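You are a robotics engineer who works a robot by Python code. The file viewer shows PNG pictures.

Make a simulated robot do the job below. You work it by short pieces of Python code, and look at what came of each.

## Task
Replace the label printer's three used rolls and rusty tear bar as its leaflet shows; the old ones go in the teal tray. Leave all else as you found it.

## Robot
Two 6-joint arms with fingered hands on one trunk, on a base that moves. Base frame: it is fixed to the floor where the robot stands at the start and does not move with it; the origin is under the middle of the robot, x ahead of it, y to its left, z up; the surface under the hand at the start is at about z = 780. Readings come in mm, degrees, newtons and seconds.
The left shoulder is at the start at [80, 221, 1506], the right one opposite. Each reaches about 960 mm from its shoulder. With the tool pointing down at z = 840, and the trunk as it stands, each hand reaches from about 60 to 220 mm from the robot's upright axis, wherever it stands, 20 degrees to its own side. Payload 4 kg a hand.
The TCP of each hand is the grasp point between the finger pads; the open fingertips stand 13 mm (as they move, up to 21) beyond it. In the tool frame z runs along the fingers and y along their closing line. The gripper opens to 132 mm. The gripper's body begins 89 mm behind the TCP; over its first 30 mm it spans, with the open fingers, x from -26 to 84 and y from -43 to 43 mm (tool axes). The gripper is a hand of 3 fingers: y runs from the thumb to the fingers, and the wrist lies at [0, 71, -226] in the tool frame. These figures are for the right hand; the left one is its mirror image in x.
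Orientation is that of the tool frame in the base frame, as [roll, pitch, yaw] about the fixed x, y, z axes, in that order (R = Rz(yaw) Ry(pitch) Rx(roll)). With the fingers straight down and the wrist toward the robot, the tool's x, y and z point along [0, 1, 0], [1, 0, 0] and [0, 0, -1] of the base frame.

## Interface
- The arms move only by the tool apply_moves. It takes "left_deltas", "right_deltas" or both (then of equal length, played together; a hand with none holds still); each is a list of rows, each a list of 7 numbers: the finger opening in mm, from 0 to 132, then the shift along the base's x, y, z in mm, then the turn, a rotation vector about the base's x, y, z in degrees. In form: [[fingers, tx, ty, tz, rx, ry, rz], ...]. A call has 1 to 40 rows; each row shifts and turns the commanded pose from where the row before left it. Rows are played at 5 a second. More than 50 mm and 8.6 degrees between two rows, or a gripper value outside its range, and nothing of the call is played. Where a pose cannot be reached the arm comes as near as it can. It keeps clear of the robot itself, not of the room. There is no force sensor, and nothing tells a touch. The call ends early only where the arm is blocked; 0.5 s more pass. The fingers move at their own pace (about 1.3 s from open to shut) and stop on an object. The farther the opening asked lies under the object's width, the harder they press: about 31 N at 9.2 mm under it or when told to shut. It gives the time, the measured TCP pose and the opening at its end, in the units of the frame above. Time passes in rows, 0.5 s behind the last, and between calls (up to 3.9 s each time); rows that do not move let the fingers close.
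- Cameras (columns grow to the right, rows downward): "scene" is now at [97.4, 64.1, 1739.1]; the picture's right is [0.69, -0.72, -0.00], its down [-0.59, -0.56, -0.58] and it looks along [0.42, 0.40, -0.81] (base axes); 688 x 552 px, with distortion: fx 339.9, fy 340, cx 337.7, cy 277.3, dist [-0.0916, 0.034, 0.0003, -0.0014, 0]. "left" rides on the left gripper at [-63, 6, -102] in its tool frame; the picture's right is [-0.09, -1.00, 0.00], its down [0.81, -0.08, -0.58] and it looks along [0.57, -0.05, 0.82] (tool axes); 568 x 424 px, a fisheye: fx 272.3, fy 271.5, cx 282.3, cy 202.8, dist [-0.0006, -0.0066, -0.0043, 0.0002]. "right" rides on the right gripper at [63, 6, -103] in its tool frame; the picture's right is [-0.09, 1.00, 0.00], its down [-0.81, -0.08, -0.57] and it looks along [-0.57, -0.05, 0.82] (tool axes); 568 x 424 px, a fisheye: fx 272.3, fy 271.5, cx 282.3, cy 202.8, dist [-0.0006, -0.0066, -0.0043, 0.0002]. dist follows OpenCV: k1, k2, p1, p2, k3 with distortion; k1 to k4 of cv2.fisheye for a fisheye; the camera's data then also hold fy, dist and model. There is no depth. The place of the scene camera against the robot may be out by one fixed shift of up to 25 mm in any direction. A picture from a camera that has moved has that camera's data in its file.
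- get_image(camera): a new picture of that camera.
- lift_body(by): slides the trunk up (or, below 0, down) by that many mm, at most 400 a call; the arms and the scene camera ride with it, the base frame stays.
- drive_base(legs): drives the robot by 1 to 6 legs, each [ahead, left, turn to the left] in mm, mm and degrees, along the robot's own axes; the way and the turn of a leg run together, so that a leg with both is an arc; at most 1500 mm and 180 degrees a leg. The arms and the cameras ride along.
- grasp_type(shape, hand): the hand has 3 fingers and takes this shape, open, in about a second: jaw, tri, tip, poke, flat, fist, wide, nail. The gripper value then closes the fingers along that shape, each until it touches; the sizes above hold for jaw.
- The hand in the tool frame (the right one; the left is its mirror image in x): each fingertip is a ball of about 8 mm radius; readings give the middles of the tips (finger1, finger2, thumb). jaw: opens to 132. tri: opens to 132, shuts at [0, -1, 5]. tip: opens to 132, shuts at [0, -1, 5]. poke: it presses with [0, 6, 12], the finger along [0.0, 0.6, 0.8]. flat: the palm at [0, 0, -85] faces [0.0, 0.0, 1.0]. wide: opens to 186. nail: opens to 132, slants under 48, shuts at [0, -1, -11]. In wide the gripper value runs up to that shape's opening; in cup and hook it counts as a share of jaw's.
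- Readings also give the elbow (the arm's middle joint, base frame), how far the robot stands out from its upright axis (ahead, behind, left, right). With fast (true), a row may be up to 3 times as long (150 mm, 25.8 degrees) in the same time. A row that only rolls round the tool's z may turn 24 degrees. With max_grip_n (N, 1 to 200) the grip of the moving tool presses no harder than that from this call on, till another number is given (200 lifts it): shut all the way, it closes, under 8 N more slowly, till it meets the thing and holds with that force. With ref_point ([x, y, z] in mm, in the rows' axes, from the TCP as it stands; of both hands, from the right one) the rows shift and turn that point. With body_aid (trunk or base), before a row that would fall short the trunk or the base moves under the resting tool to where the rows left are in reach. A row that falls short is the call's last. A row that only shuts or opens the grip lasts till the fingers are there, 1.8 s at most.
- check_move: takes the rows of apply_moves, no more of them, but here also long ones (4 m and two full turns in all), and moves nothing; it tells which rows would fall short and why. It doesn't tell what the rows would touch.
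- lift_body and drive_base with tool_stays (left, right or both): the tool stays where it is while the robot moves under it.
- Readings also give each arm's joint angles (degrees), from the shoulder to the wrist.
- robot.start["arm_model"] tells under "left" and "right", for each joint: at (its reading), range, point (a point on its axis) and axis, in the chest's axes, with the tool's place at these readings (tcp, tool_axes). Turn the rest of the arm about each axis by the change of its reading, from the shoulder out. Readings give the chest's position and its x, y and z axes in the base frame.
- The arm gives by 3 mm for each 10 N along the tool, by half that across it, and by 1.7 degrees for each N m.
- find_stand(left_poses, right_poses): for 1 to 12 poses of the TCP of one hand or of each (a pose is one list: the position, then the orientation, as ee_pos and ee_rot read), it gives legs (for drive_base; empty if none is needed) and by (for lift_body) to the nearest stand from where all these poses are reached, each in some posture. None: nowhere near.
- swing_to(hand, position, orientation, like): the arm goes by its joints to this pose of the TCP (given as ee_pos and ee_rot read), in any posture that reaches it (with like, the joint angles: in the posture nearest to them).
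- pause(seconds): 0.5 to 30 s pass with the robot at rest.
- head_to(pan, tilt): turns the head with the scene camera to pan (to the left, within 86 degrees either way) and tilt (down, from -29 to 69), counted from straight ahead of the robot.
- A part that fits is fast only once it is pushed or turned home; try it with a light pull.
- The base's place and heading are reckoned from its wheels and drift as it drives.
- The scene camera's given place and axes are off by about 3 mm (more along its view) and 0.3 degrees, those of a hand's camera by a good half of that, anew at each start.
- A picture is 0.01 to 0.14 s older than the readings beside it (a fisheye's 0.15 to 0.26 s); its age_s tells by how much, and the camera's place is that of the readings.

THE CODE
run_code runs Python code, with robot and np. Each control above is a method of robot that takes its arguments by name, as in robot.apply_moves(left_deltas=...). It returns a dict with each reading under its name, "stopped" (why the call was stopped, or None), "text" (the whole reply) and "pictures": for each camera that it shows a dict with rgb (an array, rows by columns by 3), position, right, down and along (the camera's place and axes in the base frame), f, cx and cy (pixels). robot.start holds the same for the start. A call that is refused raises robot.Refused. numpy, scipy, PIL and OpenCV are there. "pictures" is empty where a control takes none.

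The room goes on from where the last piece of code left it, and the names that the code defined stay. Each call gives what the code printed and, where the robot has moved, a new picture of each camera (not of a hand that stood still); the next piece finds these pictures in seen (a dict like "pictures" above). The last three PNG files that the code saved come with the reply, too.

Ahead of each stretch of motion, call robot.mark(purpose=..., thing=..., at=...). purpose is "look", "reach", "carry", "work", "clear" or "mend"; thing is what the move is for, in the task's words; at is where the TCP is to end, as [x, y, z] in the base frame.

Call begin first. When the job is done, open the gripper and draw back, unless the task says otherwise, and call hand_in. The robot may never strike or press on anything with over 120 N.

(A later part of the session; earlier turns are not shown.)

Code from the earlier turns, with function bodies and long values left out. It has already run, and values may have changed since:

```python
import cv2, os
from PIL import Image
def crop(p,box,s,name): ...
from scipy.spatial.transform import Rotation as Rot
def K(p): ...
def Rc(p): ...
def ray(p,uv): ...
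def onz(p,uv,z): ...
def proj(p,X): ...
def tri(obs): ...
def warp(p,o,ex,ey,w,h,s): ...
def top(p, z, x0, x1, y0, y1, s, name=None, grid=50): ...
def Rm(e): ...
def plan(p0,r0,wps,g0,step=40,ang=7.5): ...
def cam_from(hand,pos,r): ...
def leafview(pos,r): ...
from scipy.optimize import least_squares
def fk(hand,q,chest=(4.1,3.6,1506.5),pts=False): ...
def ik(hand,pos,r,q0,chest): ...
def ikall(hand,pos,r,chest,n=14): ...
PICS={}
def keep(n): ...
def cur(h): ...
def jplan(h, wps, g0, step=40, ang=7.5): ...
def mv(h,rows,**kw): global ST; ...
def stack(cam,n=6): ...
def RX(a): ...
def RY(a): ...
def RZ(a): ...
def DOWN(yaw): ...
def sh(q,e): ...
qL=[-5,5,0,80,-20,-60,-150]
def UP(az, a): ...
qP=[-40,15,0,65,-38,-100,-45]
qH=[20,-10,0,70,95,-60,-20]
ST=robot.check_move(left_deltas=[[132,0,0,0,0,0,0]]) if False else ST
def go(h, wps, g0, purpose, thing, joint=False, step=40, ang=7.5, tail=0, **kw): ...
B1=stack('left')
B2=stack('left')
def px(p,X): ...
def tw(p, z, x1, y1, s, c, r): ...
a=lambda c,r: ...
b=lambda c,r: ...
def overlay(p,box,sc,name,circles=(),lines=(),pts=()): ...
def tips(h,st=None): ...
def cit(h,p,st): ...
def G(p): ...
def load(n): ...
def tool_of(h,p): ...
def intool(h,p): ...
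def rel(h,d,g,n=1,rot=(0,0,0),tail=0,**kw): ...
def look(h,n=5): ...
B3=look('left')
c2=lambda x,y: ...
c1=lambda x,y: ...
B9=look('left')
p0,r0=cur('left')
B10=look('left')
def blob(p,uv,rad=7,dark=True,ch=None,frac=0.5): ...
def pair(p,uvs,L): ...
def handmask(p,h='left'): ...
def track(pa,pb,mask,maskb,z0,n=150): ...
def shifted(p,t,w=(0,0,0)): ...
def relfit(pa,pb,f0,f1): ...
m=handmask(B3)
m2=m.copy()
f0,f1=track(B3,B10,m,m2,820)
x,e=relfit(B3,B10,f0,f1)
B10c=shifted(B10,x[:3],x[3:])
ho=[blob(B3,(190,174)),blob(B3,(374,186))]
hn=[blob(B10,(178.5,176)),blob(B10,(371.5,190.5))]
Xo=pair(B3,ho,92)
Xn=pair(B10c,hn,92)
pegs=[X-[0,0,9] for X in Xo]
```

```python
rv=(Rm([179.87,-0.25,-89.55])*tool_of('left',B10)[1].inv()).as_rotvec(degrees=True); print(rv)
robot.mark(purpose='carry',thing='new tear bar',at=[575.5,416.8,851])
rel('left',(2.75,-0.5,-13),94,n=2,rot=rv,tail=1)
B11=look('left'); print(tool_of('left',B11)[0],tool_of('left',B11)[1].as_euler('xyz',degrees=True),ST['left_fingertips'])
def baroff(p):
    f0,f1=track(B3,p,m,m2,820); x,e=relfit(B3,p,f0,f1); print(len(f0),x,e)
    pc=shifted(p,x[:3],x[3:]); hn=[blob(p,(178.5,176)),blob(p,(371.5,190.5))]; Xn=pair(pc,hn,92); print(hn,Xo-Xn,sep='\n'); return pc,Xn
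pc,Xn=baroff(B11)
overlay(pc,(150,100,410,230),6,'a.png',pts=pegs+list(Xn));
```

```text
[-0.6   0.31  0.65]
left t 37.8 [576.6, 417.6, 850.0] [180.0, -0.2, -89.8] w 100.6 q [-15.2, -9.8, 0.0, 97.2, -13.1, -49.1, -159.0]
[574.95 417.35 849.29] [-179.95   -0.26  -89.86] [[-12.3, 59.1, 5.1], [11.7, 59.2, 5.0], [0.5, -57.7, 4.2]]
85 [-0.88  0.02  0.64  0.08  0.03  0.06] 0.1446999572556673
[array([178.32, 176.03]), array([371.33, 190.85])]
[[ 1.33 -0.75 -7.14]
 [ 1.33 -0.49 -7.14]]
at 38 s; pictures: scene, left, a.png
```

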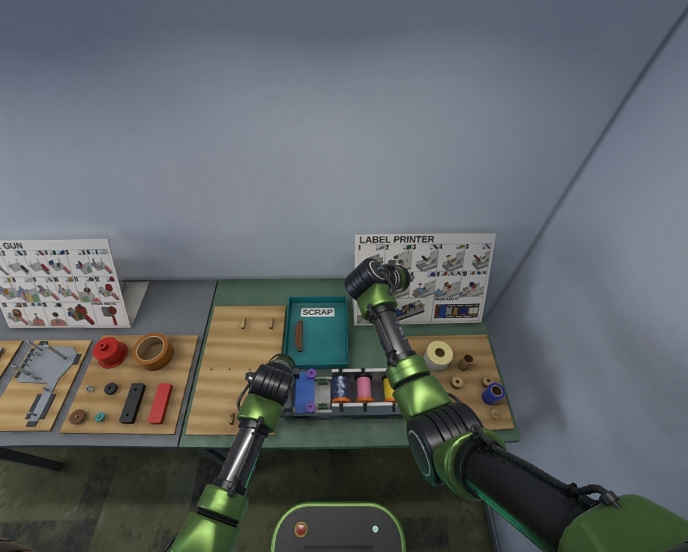

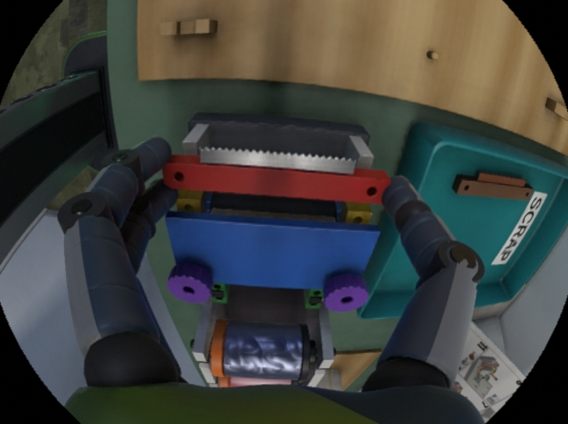

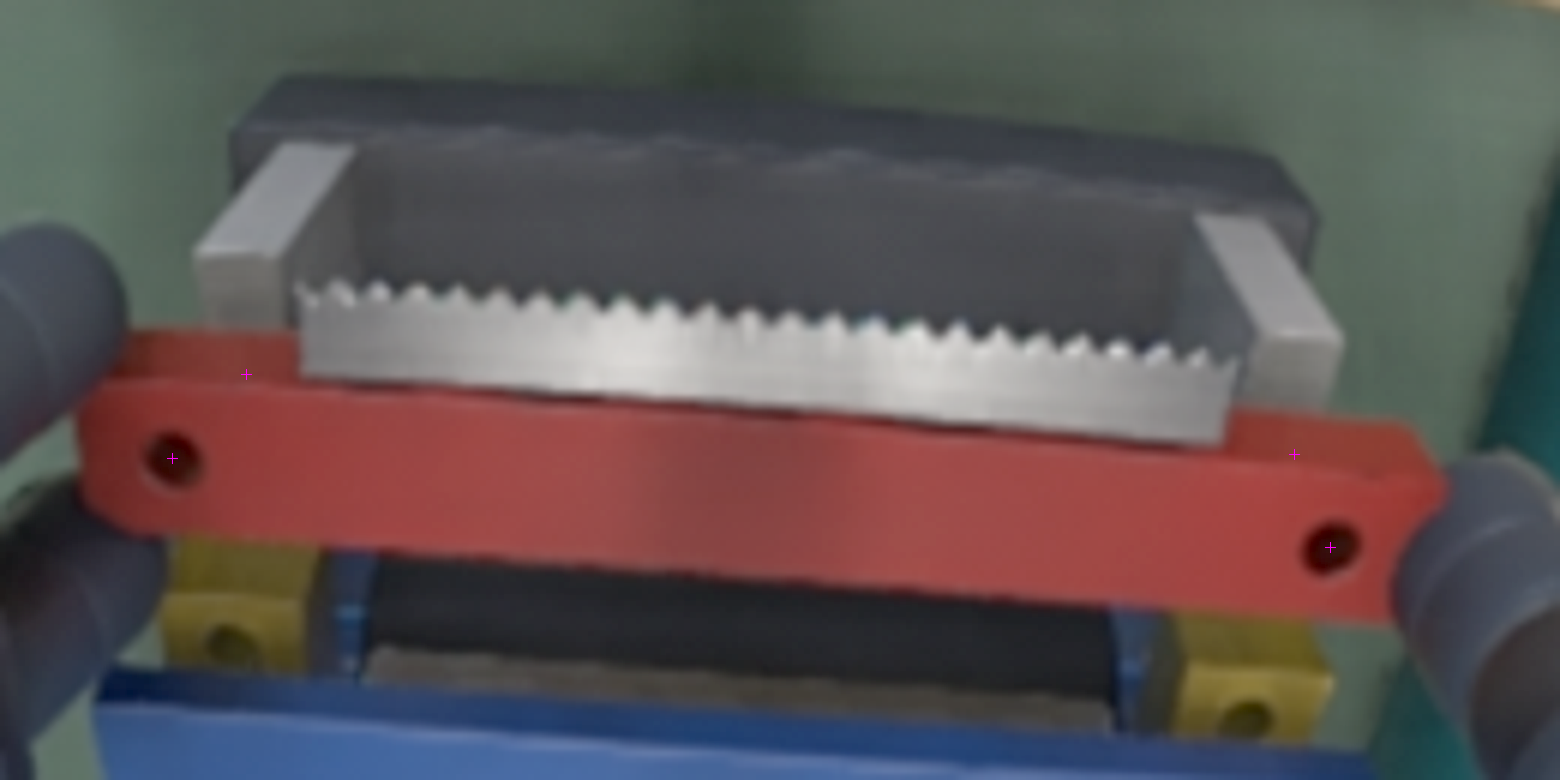

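```python
def trackpts(pa,pb,f0,g0,maskb,win=11):
    ga,gb=[cv2.normalize(np.log(G(p)+8),None,0,255,cv2.NORM_MINMAX).astype(np.uint8) for p in (pa,pb)]
    f0=f0.astype(np.float32)
    f1,ok,_=cv2.calcOpticalFlowPyrLK(ga,gb,f0,g0.astype(np.float32).copy(),winSize=(win,win),maxLevel=1,flags=cv2.OPTFLOW_USE_INITIAL_FLOW)
    fb,ok2,_=cv2.calcOpticalFlowPyrLK(gb,ga,f1,f0.copy(),winSize=(win,win),maxLevel=0,flags=cv2.OPTFLOW_USE_INITIAL_FLOW)
    k=(ok.ravel()>0)&(ok2.ravel()>0)&(np.linalg.norm(fb-f0,axis=1)<0.4)&(f1[:,0]>0)&(f1[:,0]<567)&(f1[:,1]>0)&(f1[:,1]<423)
    k[k]&=maskb[f1[k,1].astype(int),f1[k,0].astype(int)]>0
    return f1,k
mB2=handmask(B2); mB2[:,:110]=0
mm=m.copy(); mm[140:205,160:400]=0
f0,f1=track(B3,B2,mm,mB2,825,n=200); x,e=relfit(B3,B2,f0,f1); print(len(f0),x,e)
B2c=shifted(B2,x[:3],x[3:])
h2=[blob(B2,(201.5,141)),blob(B2,(355,152.5))]
H=[tri([(B3,ho[i]),(B2c,h2[i])]) for i in range(2)]; print(H,np.linalg.norm(H[0][0]-H[1][0]))
k=92/np.linalg.norm(H[0][0]-H[1][0]); B2c['position']=B3['position']+(B2c['position']-B3['position'])*k; print(B2c['position']-B3['position'])
T_=[tri([(B3,u),(B2c,v)]) for u,v in zip(f0,f1)]
good=np.array([np.abs(t[1]).max()<0.4 and 775<t[0][2]<885 for t in T_]); MAP=np.array([t[0] for t in T_])[good]; MF=f0[good]; print(len(MAP))
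def pnp(p,ref,MAP,MF,mask):
    f1,k=trackpts(ref,p,MF,proj(p,MAP),mask)
    def res(x): return np.r_[((proj(shifted(p,x[:3],x[3:]),MAP[k])-f1[k])/0.25).ravel(),x[:3]/3,x[3:]/0.1]
    o=least_squares(res,np.zeros(6),loss='soft_l1'); print('pnp',k.sum(),o.x,np.median(np.abs(o.fun[:-6]))*.25); return shifted(p,o.x[:3],o.x[3:])
def baroff(p):
    pc=pnp(p,B3,MAP,MF,m2); hn=[blob(p,(178.5,176)),blob(p,(371.5,190.5))]; Xn=pair(pc,hn,92); print(hn,Xo-Xn,sep='\n'); return pc,Xn
baroff(B10); pc,Xn=baroff(B11)
```

```text
61 [-0.41  0.72  0.09  0.   -0.04 -0.07] 0.1630600104208818
[(array([526.95, 417.15, 840.7 ]), [array([ 0., -0.]), array([-0.1, -0. ])]), (array([616.85, 418.57, 841.73]), [array([0., 0.]), array([ 0., -0.])])] 89.91285257708793
[ 1.93 -3.16 32.83]
57
pnp 42 [-0.73  0.09 -0.98  0.08 -0.06 -0.02] 0.11087218995395176
[array([178.18, 175.93]), array([371.37, 190.83])]
[[  2.71  -1.07 -20.77]
 [  2.71   0.12 -20.77]]
pnp 45 [ 0.04 -0.6   1.91  0.11  0.02  0.07] 0.12698679090295428
[array([178.32, 176.03]), array([371.33, 190.85])]
[[ 0.41 -0.18 -8.38]
 [ 0.4   0.08 -8.38]]
at 38 s; pictures: none, as the robot has not moved
```

```python
robot.mark(purpose='work',thing='new tear bar',at=[575.8,417,841])
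mv('left',[[94,0.4,-0.05,-1,0,0,0],[94,0,0,-2,0,0,0],[94,0,0,-2.5,0,0,0],[94,0,0,-2.5,0,0,0],[94,0,0,-1.5,0,0,0],[94,0,0,0,0,0,0]])
B12=look('left'); print(ST['left_fingertips'])
pc,Xn=baroff(B12)
overlay(pc,(150,100,410,230),6,'a.png');
```

```text
left t 39.1 [576.7, 417.4, 842.2] [179.9, -0.3, -89.8] w 100.7 q [-15.1, -9.5, 0.0, 95.5, -13.1, -47.8, -158.9]
[[-12.3, 59.1, 5.1], [12.4, 58.9, 4.9], [0.5, -57.7, 4.2]]
pnp 46 [-0.79  0.77  0.45  0.19 -0.09 -0.01] 0.1538876293141982
[array([177.81, 177.28]), array([371.67, 191.23])]
[[-0.1  -0.01 -0.48]
 [-0.1  -0.13 -0.48]]
at 39 s; pictures: scene, left, a.png
```

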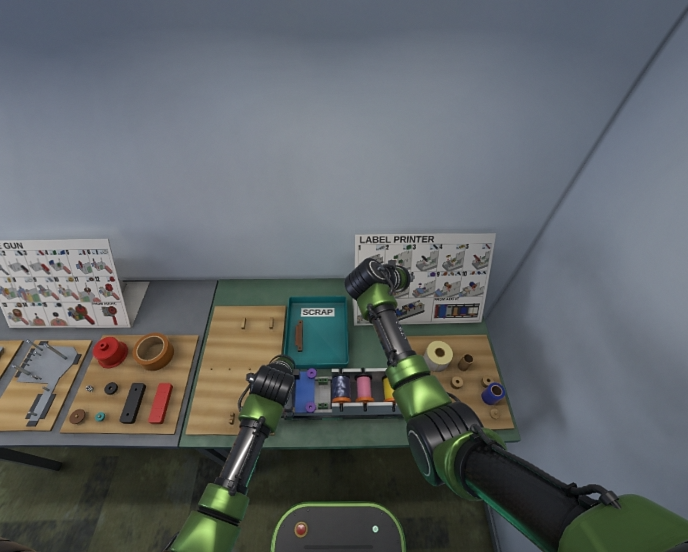

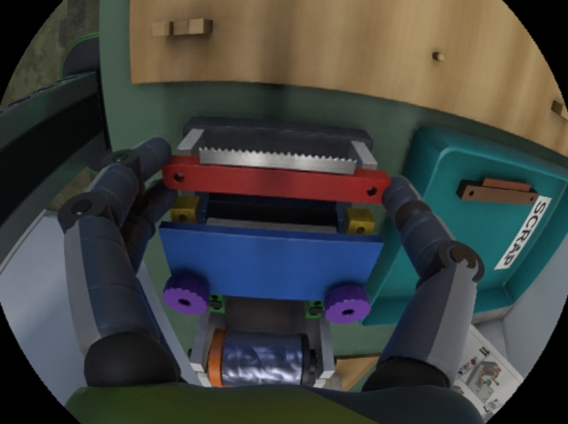

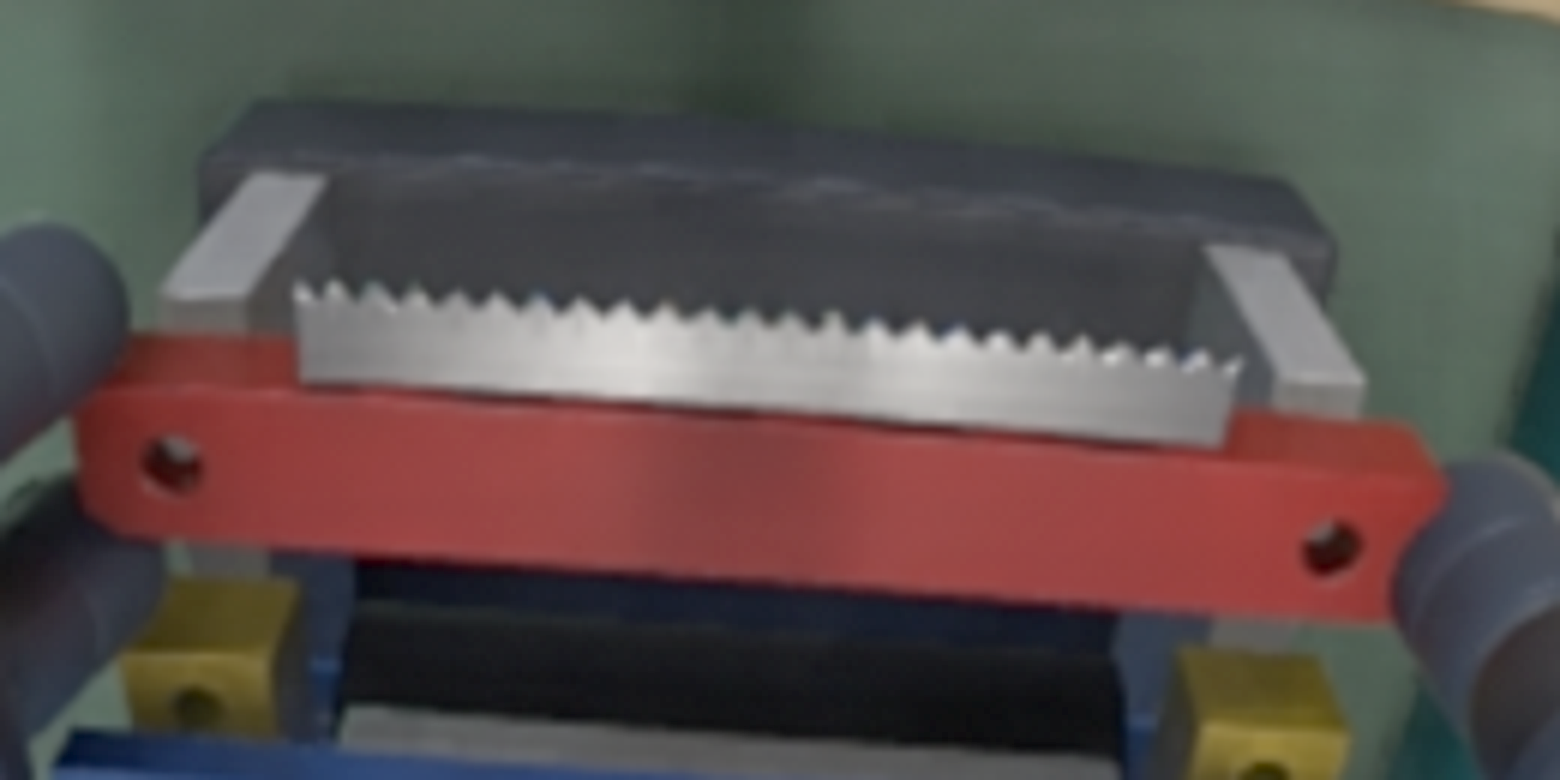

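```python
robot.mark(purpose='work',thing='new tear bar',at=[575.8,417,839])
mv('left',[[94,0,0,-1.5,0,0,0],[94,0,0,-1.2,0,0,0],[94,0,0,0,0,0,0]])
B13=look('left'); print(ST['left_fingertips'])
pc,Xn=baroff(B13); print(pc['position'])
overlay(pc,(150,100,410,230),6,'a.png');
```

```text
left t 39.8 [577.0, 417.1, 841.4] [180.0, -0.3, -89.8] w 100.3 q [-15.1, -9.3, 0.0, 95.2, -13.1, -47.6, -159.0]
[[-12.1, 60.4, 5.3], [12.4, 58.9, 4.9], [0.2, -57.1, 5.2]]
pnp 45 [-0.64  0.56 -0.4   0.01 -0.04  0.08] 0.1319641420174662
[array([176.42, 177.91]), array([371.44, 191.97])]
[[ 0.12 -0.02 -0.25]
 [ 0.12 -0.11 -0.25]]
[569.56 480.46 943.6 ]
at 40 s; pictures: scene, a.png
```

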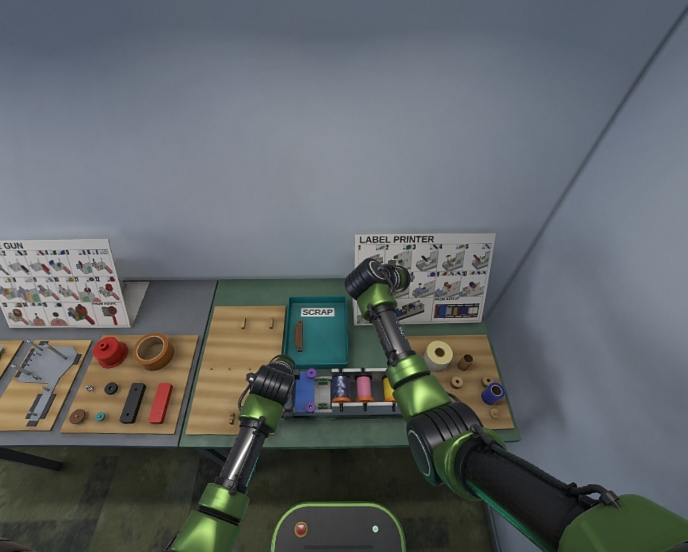

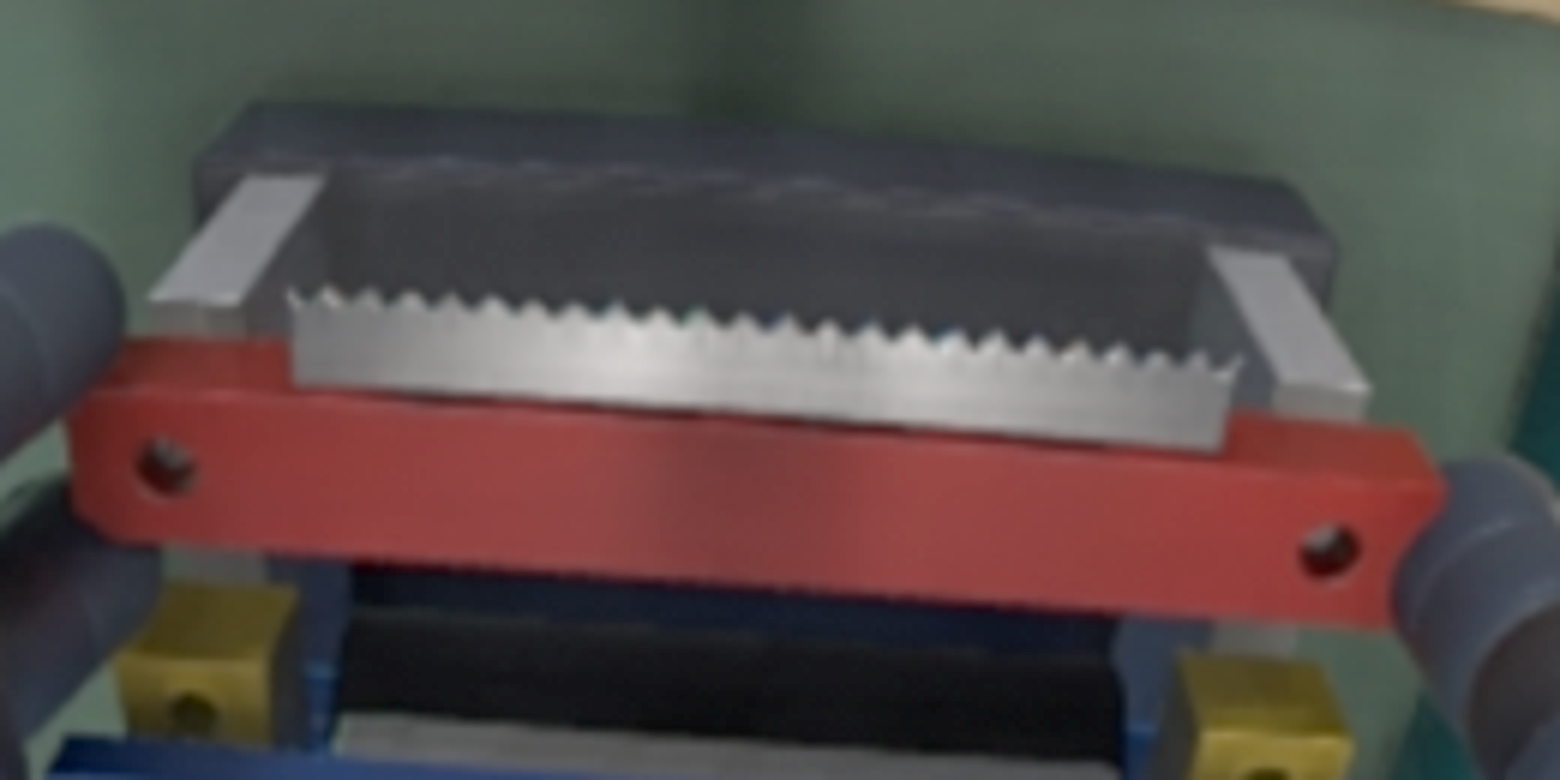

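```python
robot.mark(purpose='work',thing='new tear bar',at=[575.8,417,844])
mv('left',[[94,0,0,2.5,0,0,0],[94,0,0,2.3,0,0,0],[94,0,0,0,0,0,0]])
B14=look('left'); print(ST['left_fingertips'])
pc,Xn=baroff(B14); print(pc['position'])
overlay(pc,(150,100,410,230),6,'a.png');
```

```text
left t 40.5 [576.7, 417.2, 841.4] [179.9, -0.3, -89.8] w 100.1 q [-15.1, -9.4, 0.0, 95.6, -13.1, -47.9, -159.0]
[[-12.1, 60.4, 5.3], [12.4, 58.9, 4.9], [0.2, -57.1, 5.2]]
pnp 45 [-0.85 -0.52  0.37  0.04 -0.09  0.02] 0.12628768315252614
[array([176.38, 177.41]), array([370.69, 191.66])]
[[ 0.06 -0.04 -0.15]
 [ 0.06 -0.08 -0.15]]
[569.95 480.58 943.97]
at 41 s; pictures: scene, a.png
```

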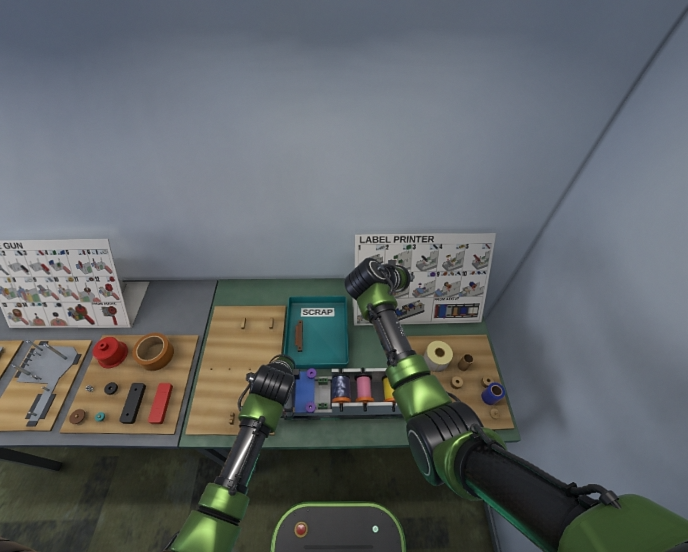

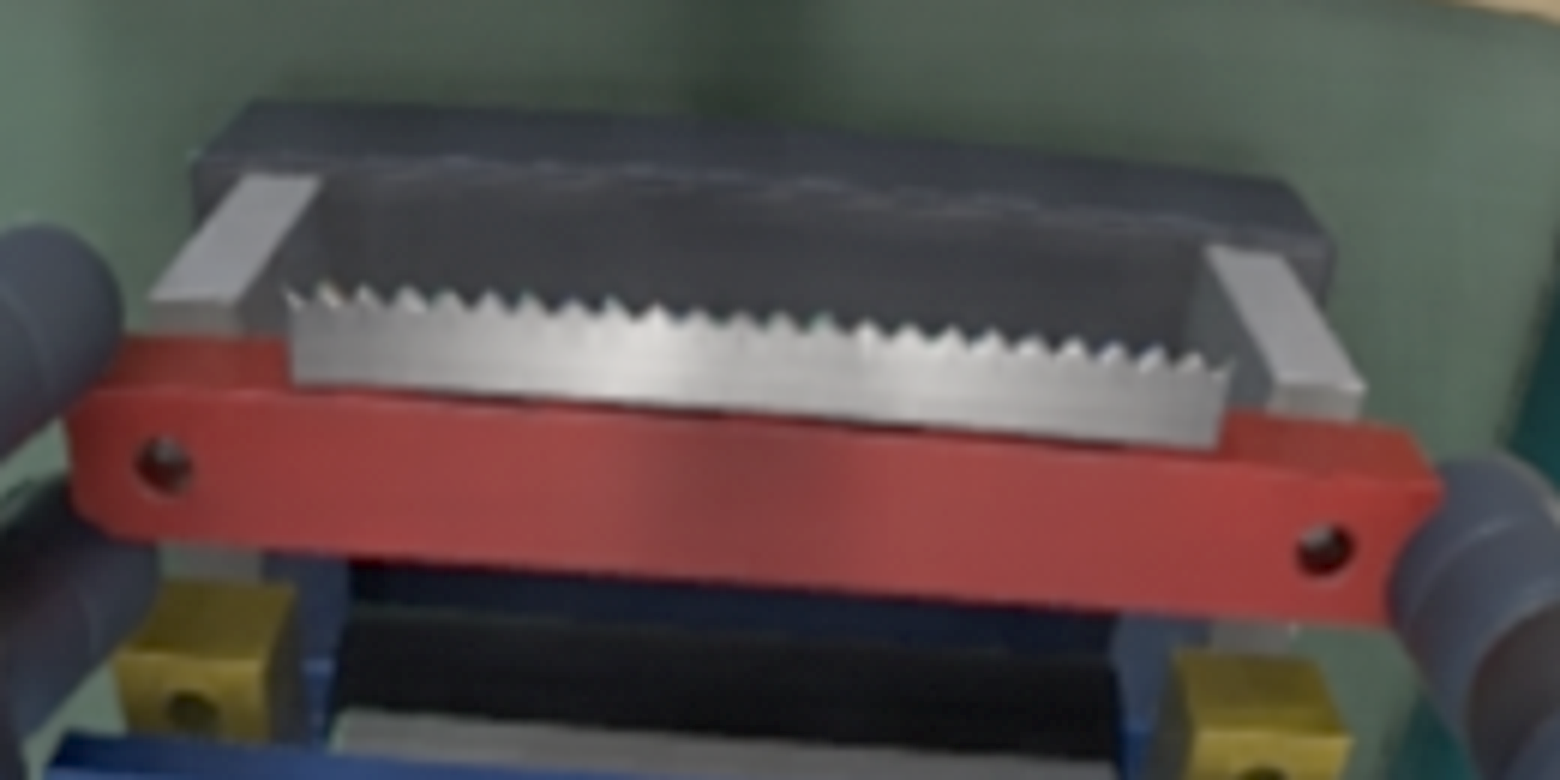

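```python
robot.mark(purpose='clear',thing='new tear bar',at=[576,425,905])
mv('left',[[112,0,0,-1.8,0,0,0],[120,0,0,0,0,0,0],[120,0,0,0,0,0,0],[120,0,1,12,0,0,0],[115,0,3,25,0,0,0],[110,0,6,28,0,0,0],[110,0,0,0,0,0,0]])
B15=look('left')
pc=pnp(B15,B2c,MAP,proj(B2c,MAP),mB2)
hn=[blob(B15,px(pc,Xo[0]),6),blob(B15,px(pc,Xo[1]),6)]; print(hn,proj(pc,Xo)); B15c=pc
crop(B15,(170,80,390,400),4,'a.png')
p1r=PICS['p1_right']
top(p1r,860,500,670,80,330,6,'b.png',grid=10)
```

```text
left t 43.1 [574.9, 426.9, 905.2] [-179.9, -0.3, -89.5] w 109.6 q [-13.6, -11.1, 0.0, 107.5, -10.5, -57.5, -163.2]
pnp 47 [-1.41  0.57 -1.3  -0.05 -0.1  -0.06] 0.2868975176597388
[array([210.65, 143.65]), array([345.  , 153.82])] [[210.49 143.19]
 [345.26 153.95]]
at 43 s; pictures: scene, left, a.png, b.png
```

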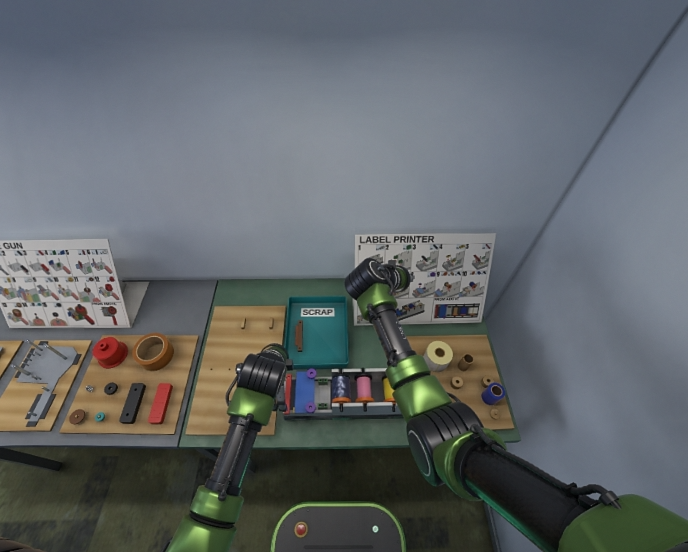

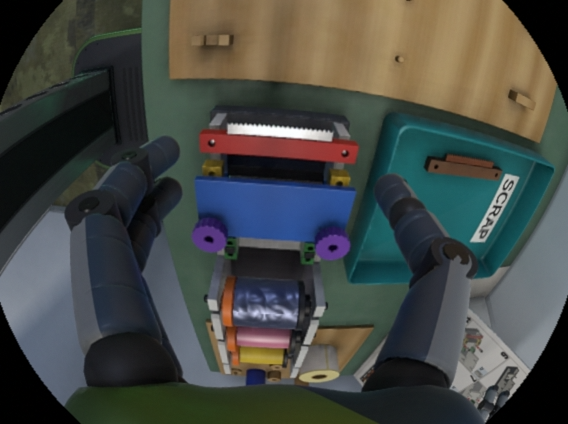

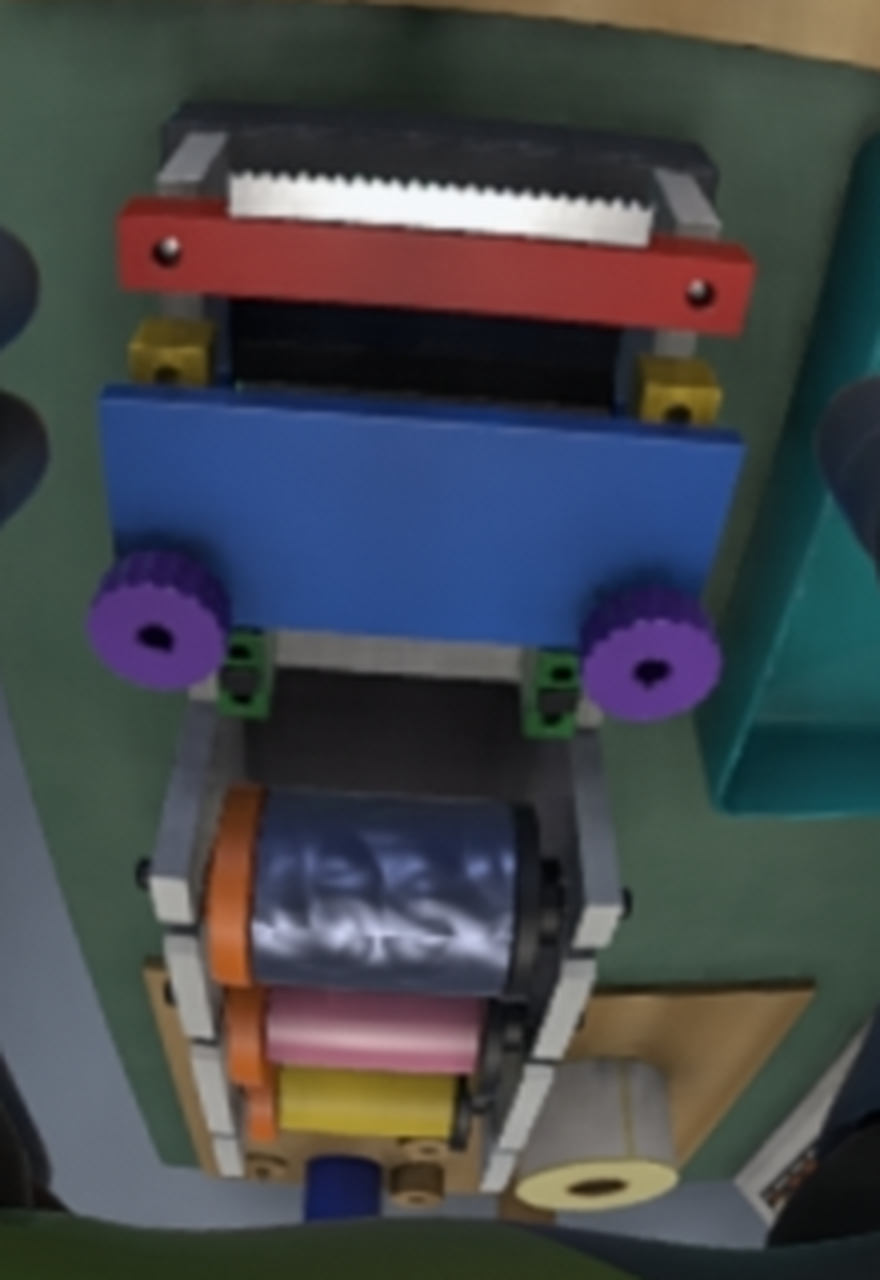

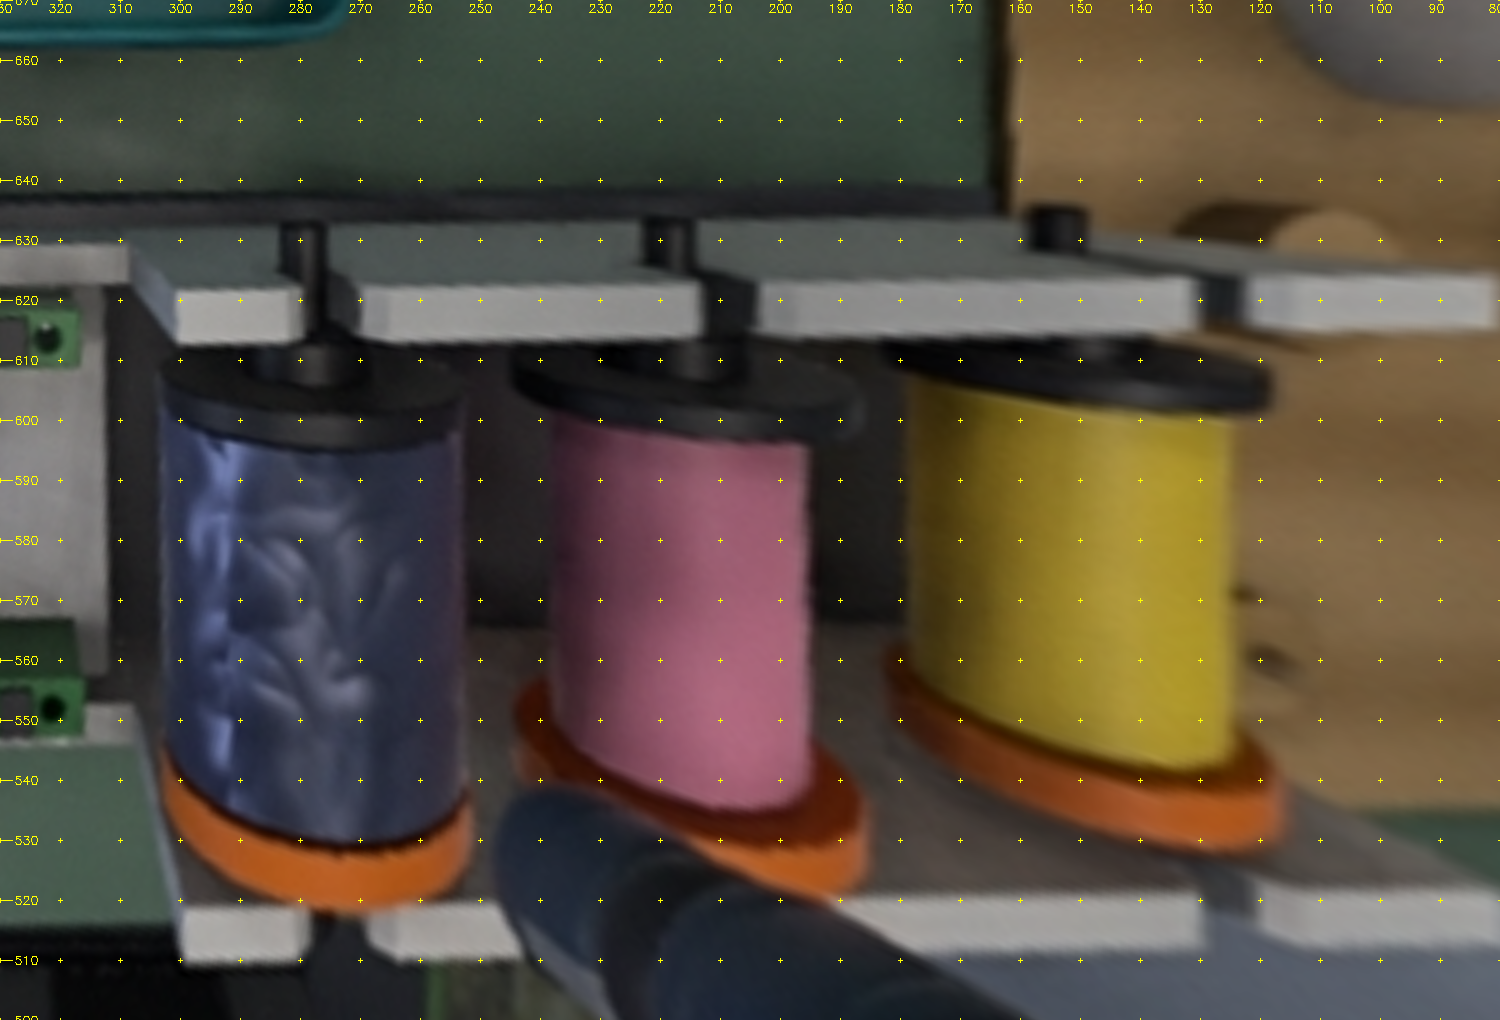

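```python
def onplane(p,uv,n,d):
    r_=ray(p,uv); o=p['position']; n=np.array(n,float); t=(d-o@n)/(r_@n); X=o+r_*t[:,None]; return X[0] if len(X)==1 else X
q=intool('left',B1)
print('open',onplane(q,[(88,203),(112,159)],[1,0,0],-22),onplane(q,[(457,252)],[1,0,0],-11))
print('100',onplane(q,[(77,210),(119,157)],[1,0,0],-22),onplane(q,[(463,255)],[1,0,0],-11))
i1=overlay(B1,(40,110,220,400),3.4,None);i2=overlay(B10,(40,110,220,400),3.4,None)
Image.fromarray(np.hstack([i1,i2])).save('a.png')
i1=overlay(B1,(350,110,530,400),3.4,None);i2=overlay(B10,(350,110,530,400),3.4,None)
Image.fromarray(np.hstack([i1,i2])).save('b.png')
```

```text
open [[-22.    57.1  -51.05]
 [-22.    64.26 -24.25]] [-11.   -57.63 -48.82]
100 [[-22.    58.96 -54.65]
 [-22.    62.05 -22.53]] [-11.   -59.66 -50.31]
at 43 s; pictures: a.png, b.png
```

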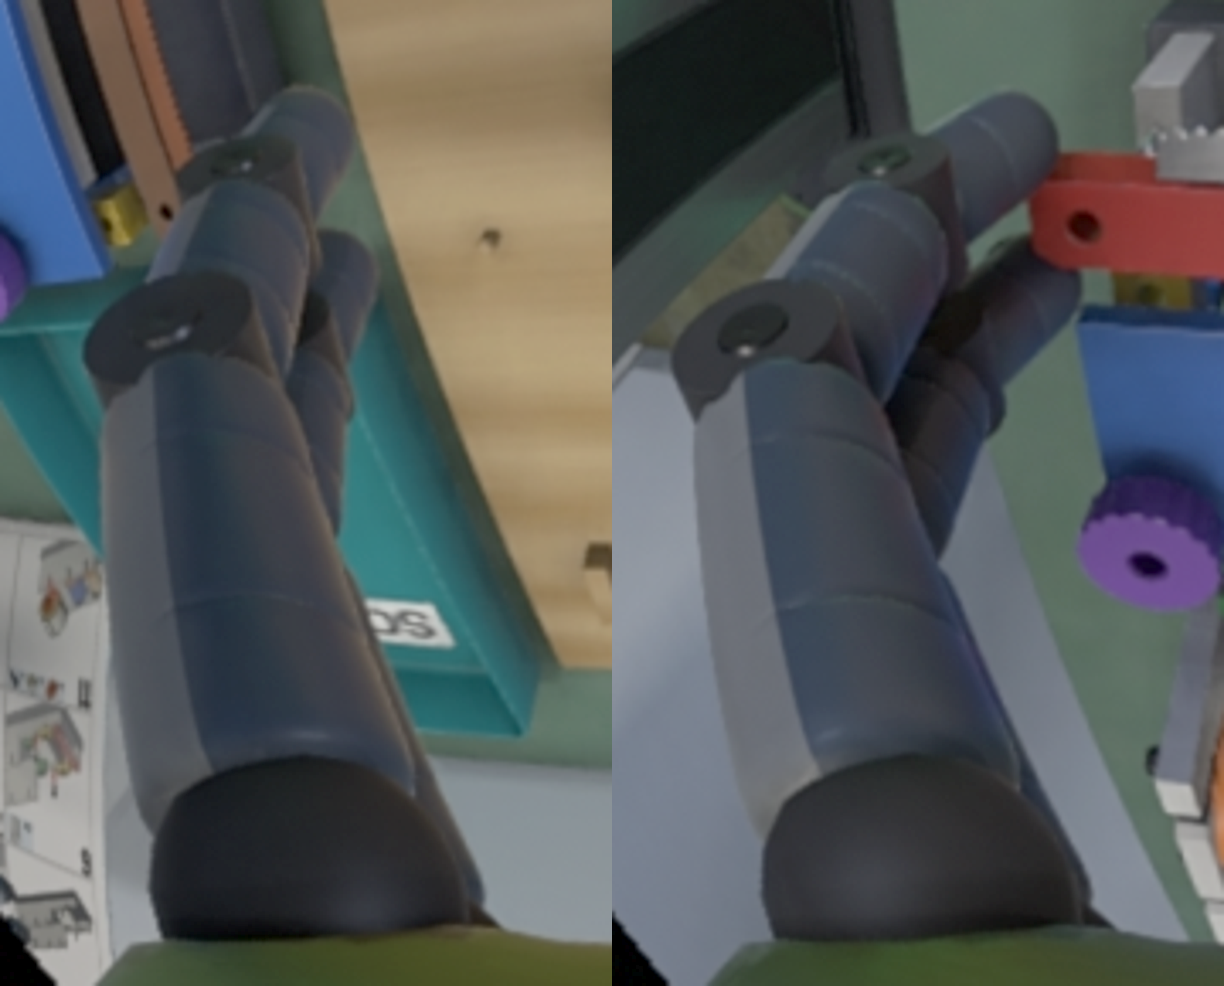

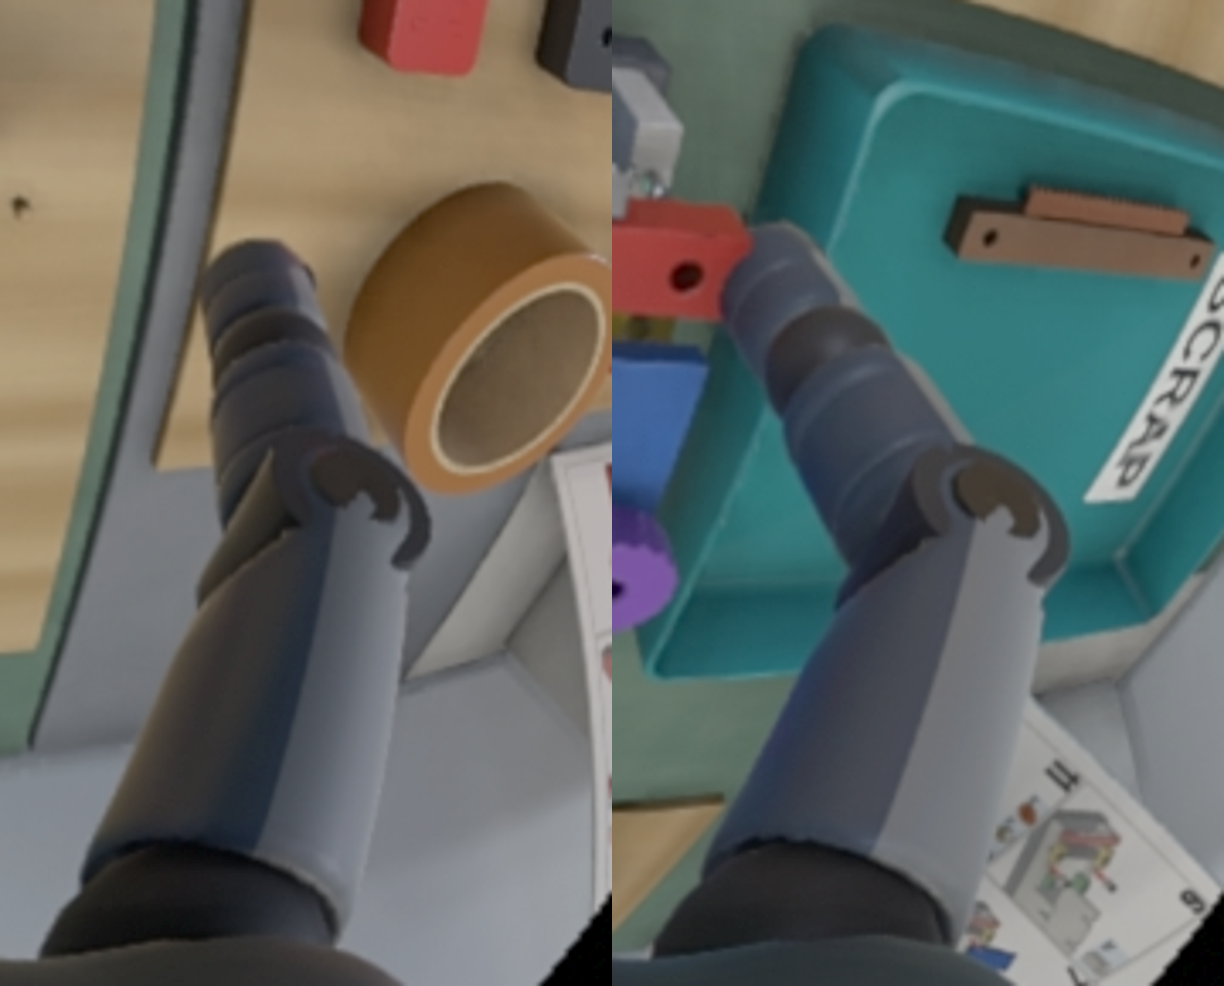

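```python
def segd(a,b,c,d):
    t=np.linspace(0,1,9)[:,None]; A=a+(b-a)*t; B=c+(d-c)*t
    return np.linalg.norm(A[:,None]-B[None],axis=2).min()
def caps(h,q,w=60):
    pos,Rt,J=fk(h,q,tuple(ST['chest position']),True); sx=1 if h=='right' else -1; T=lambda x,y,z: pos+Rt@np.array([sx*x,y,z])
    C={'upper':(J[1],J[3],58),'fore':(J[3],J[5],48),'wrist':(J[5],J[5],62),'link':(J[5],T(0,10,-150),45),'palm':(T(0,-18,-110),T(0,18,-110),30),'cam':(T(63,6,-110),T(30,6,-140),24)}
    k=min(w/2+32,59)
    for nm,x,sg in (('f1',12,1),('f2',-12,1),('th',0,-1)):
        C[nm+'a']=(T(x,sg*(w/2+8),5),T(x,sg*k,-50),9); C[nm+'b']=(T(x,sg*k,-50),T(x,sg*32,-95),11)
    return C
def clear(qr,ql,wr=60,wl=60):
    A=caps('right',qr,wr);B=caps('left',ql,wl)
    d=sorted((round(segd(a[0],a[1],b[0],b[1])-a[2]-b[2]),i,j) for i,a in A.items() for j,b in B.items()); return d[:3]
ch=tuple(ST['chest position'])
def IK(h,pos,r_,q): return ik(h,np.array(pos,float),r_,q,ch)
ql,e=IK('left',[600,580,930],DOWN(-60),qL); print('park',sh(ql,e))
for th,a_ in ((0,15),(-10,15),(-15,15),(-15,20),(-15,25),(-20,20)):
    for z in (867,900,930):
        q_,e=IK('right',[569,281,z],RX(th)*RY(-a_)*DOWN(180),qP); print(th,a_,z,sh(q_,e),clear(q_,ql)[0])
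for psi in (0,15,30):
    q_,e=IK('right',[615,30,850],UP(psi,15),qH)
    for yaw in (-115,-130):
        ql2,e2=IK('left',[615,30,893],DOWN(yaw),[-50,35,0,45,-20,-50,-150]); print(psi,sh(q_,e),yaw,sh(ql2,e2),clear(q_,ql2,46,60))
```

```text
park [8, -6, 0, 106, -16, -64, -155]
0 15 867 [-43, 8, 0, 79, -39, -105, -45] (83, 'wrist', 'wrist')
0 15 900 [-43, 7, 0, 86, -40, -110, -49] (74, 'wrist', 'wrist')
0 15 930 [-43, 7, 0, 91, -41, -113, -53] (71, 'wrist', 'wrist')
-10 15 867 [-47, 13, 0, 70, -45, -110, -44] (56, 'wrist', 'wrist')
-10 15 900 [-47, 12, 0, 77, -47, -114, -49] (43, 'wrist', 'wrist')
-10 15 930 [-46, 10, 0, 83, -48, -115, -53] ERR 12 (43, 'wrist', 'wrist')
-15 15 867 [-48, 15, 0, 65, -48, -112, -44] (47, 'wrist', 'wrist')
-15 15 900 [-48, 14, 0, 72, -50, -115, -49] ERR 5 (34, 'wrist', 'wrist')
-15 15 930 [-47, 12, 0, 78, -52, -115, -53] ERR 21 (34, 'wrist', 'wrist')
-15 20 867 [-50, 13, 0, 67, -50, -111, -40] (55, 'wrist', 'fore')
-15 20 900 [-50, 12, 0, 74, -52, -114, -45] (38, 'wrist', 'fore')
-15 20 930 [-49, 11, 0, 80, -54, -115, -50] ERR 12 (36, 'wrist', 'fore')
-15 25 867 [-52, 11, 0, 68, -53, -109, -37] (58, 'wrist', 'fore')
-15 25 900 [-52, 10, 0, 76, -54, -113, -42] (40, 'wrist', 'fore')
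-15 25 930 [-51, 9, 0, 82, -56, -115, -47] ERR 3 (31, 'wrist', 'fore')
-20 20 867 [-51, 16, 0, 61, -53, -112, -40] (51, 'wrist', 'fore')
-20 20 900 [-51, 14, 0, 69, -55, -115, -45] ERR 6 (35, 'wrist', 'fore')
-20 20 930 [-50, 12, 0, 75, -57, -115, -51] ERR 21 (30, 'wrist', 'wrist')
0 [27, -12, 0, 68, 93, -65, -23] -115 [-51, 32, 0, 49, -23, -47, -143] [(2, 'cam', 'f2b'), (4, 'cam', 'f2a'), (18, 'tha', 'f1a')]
0 [27, -12, 0, 68, 93, -65, -23] -130 [-50, 30, 0, 52, -9, -43, -166] [(16, 'cam', 'f2b'), (16, 'tha', 'f1a'), (17, 'f1a', 'tha')]
15 [35, -5, 0, 61, 80, -84, -23] -115 [-51, 32, 0, 49, -23, -47, -143] [(16, 'cam', 'f2b'), (16, 'tha', 'f1a'), (17, 'f1a', 'tha')]
15 [35, -5, 0, 61, 80, -84, -23] -130 [-50, 30, 0, 52, -9, -43, -166] [(13, 'f1a', 'tha'), (16, 'tha', 'f1a'), (20, 'tha', 'f2a')]
30 [37, 5, 0, 50, 70, -98, -28] -115 [-51, 32, 0, 49, -23, -47, -143] [(13, 'f1a', 'tha'), (16, 'tha', 'f1a'), (20, 'tha', 'f2a')]
30 [37, 5, 0, 50, 70, -98, -28] -130 [-50, 30, 0, 52, -9, -43, -166] [(10, 'f1a', 'tha'), (16, 'tha', 'f2a'), (18, 'tha', 'f1a')]
at 43 s; pictures: none, as the robot has not moved
```

```python
def both(lrows,rrows,gl,gr,check=True,**kw):
    global ST
    n=max(len(lrows),len(rrows))
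    lrows=lrows+[[lrows[-1][0] if lrows else gl,0,0,0,0,0,0]]*(n-len(lrows)); rrows=rrows+[[rrows[-1][0] if rrows else gr,0,0,0,0,0,0]]*(n-len(rrows))
    if check:
        c=robot.check_move(left_deltas=lrows,right_deltas=rrows)
        if 'short' in c['text']: print('NOT MOVED:',c['text']); return None
    ST=robot.apply_moves(left_deltas=lrows,right_deltas=rrows,**kw)
    if ST['stopped']: print('STOPPED',ST['stopped'])
    for h in ('left','right'): print(h,'t',ST['t'],ST[h+'_ee_pos'],ST[h+'_ee_rot'],'w',ST[h+'_gripper_width'],'q',ST[h+'_joint angles'])
    return ST
def PICK(th,a=15,yaw=0.5): return RZ(yaw)*RX(th)*RY(-a)*DOWN(180)
lr=plan(*cur('left'),[([600,580,930],DOWN(-62),70)],110)
rr=plan(*cur('right'),[([680,235,950],PICK(0,25),80),([565,283,914],PICK(-3),56)],132,step=35); rr+=[[56,0,0,0,0,0,0]]
robot.mark(purpose='reach',thing='used ribbon roll',at=[565,283,914])
both(lr,rr,70,56)
A1=look('right'); print(ST['right_fingertips'],ST['chest position'])
```

```text
left t 46.0 [601.0, 581.4, 928.6] [179.9, -0.2, -62.4] w 69.4 q [8.3, -6.5, 0.0, 107.3, -13.8, -63.0, -158.3]
right t 46.0 [562.8, 281.4, 915.7] [-176.9, 15.0, -178.5] w 53.7 q [-45.2, 7.2, 0.0, 87.6, -42.9, -113.0, -51.4]
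[[11.9, 34.3, 4.6], [-11.8, 34.9, 4.7], [0.4, -36.4, 3.3]] [121.5, 281.9, 1506.7]
at 46 s; pictures: scene, right, left
```

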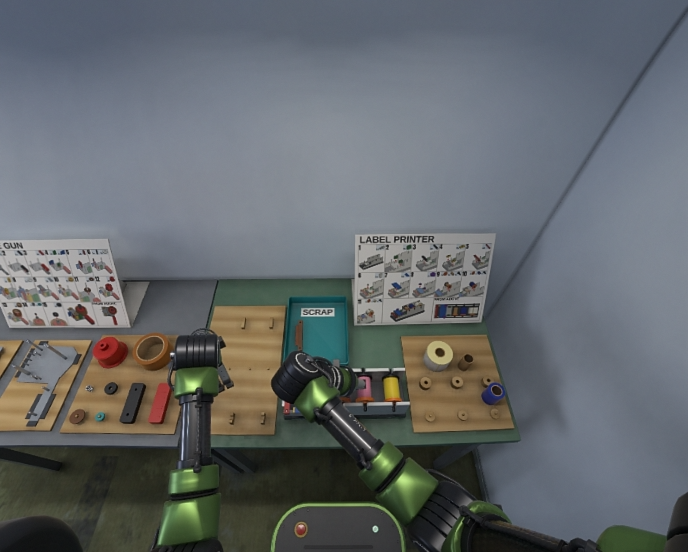

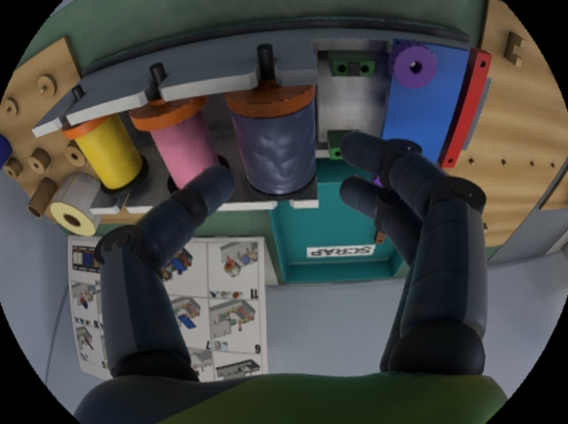

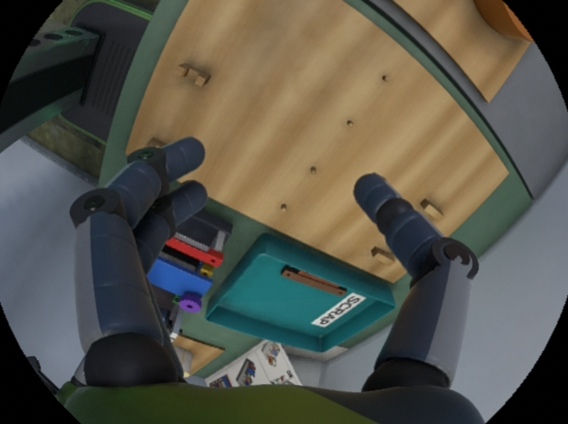

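```python
RCORR=np.array([-2.4,0.0,-1.7])
def fixr(p,corr=None):
    corr=RCORR if corr is None else corr
    t,Rt=tool_of('right',p); return shifted(p,Rt.apply(corr))
q=shifted(intool('right',A1),RCORR)
print(onplane(q,[(463,192),(403,146)],[1,0,0],22),onplane(q,[(120,238)],[1,0,0],11))
A1c=fixr(A1); print(tool_of('right',A1)[0])
top(A1c,880,490,660,80,450,4.2,'a.png',grid=10)
i1=overlay(q,(170,100,420,260),5,'b.png',[(t,8) for t in ST['right_fingertips']])
overlay(A1,(0,10,340,250),4.5,'c.png');
```

```text
[[ 22.    52.84 -50.19]
 [ 22.    46.08 -18.96]] [ 11.   -52.75 -46.23]
[563.61 281.65 915.34]
at 46 s; pictures: a.png, b.png, c.png
```

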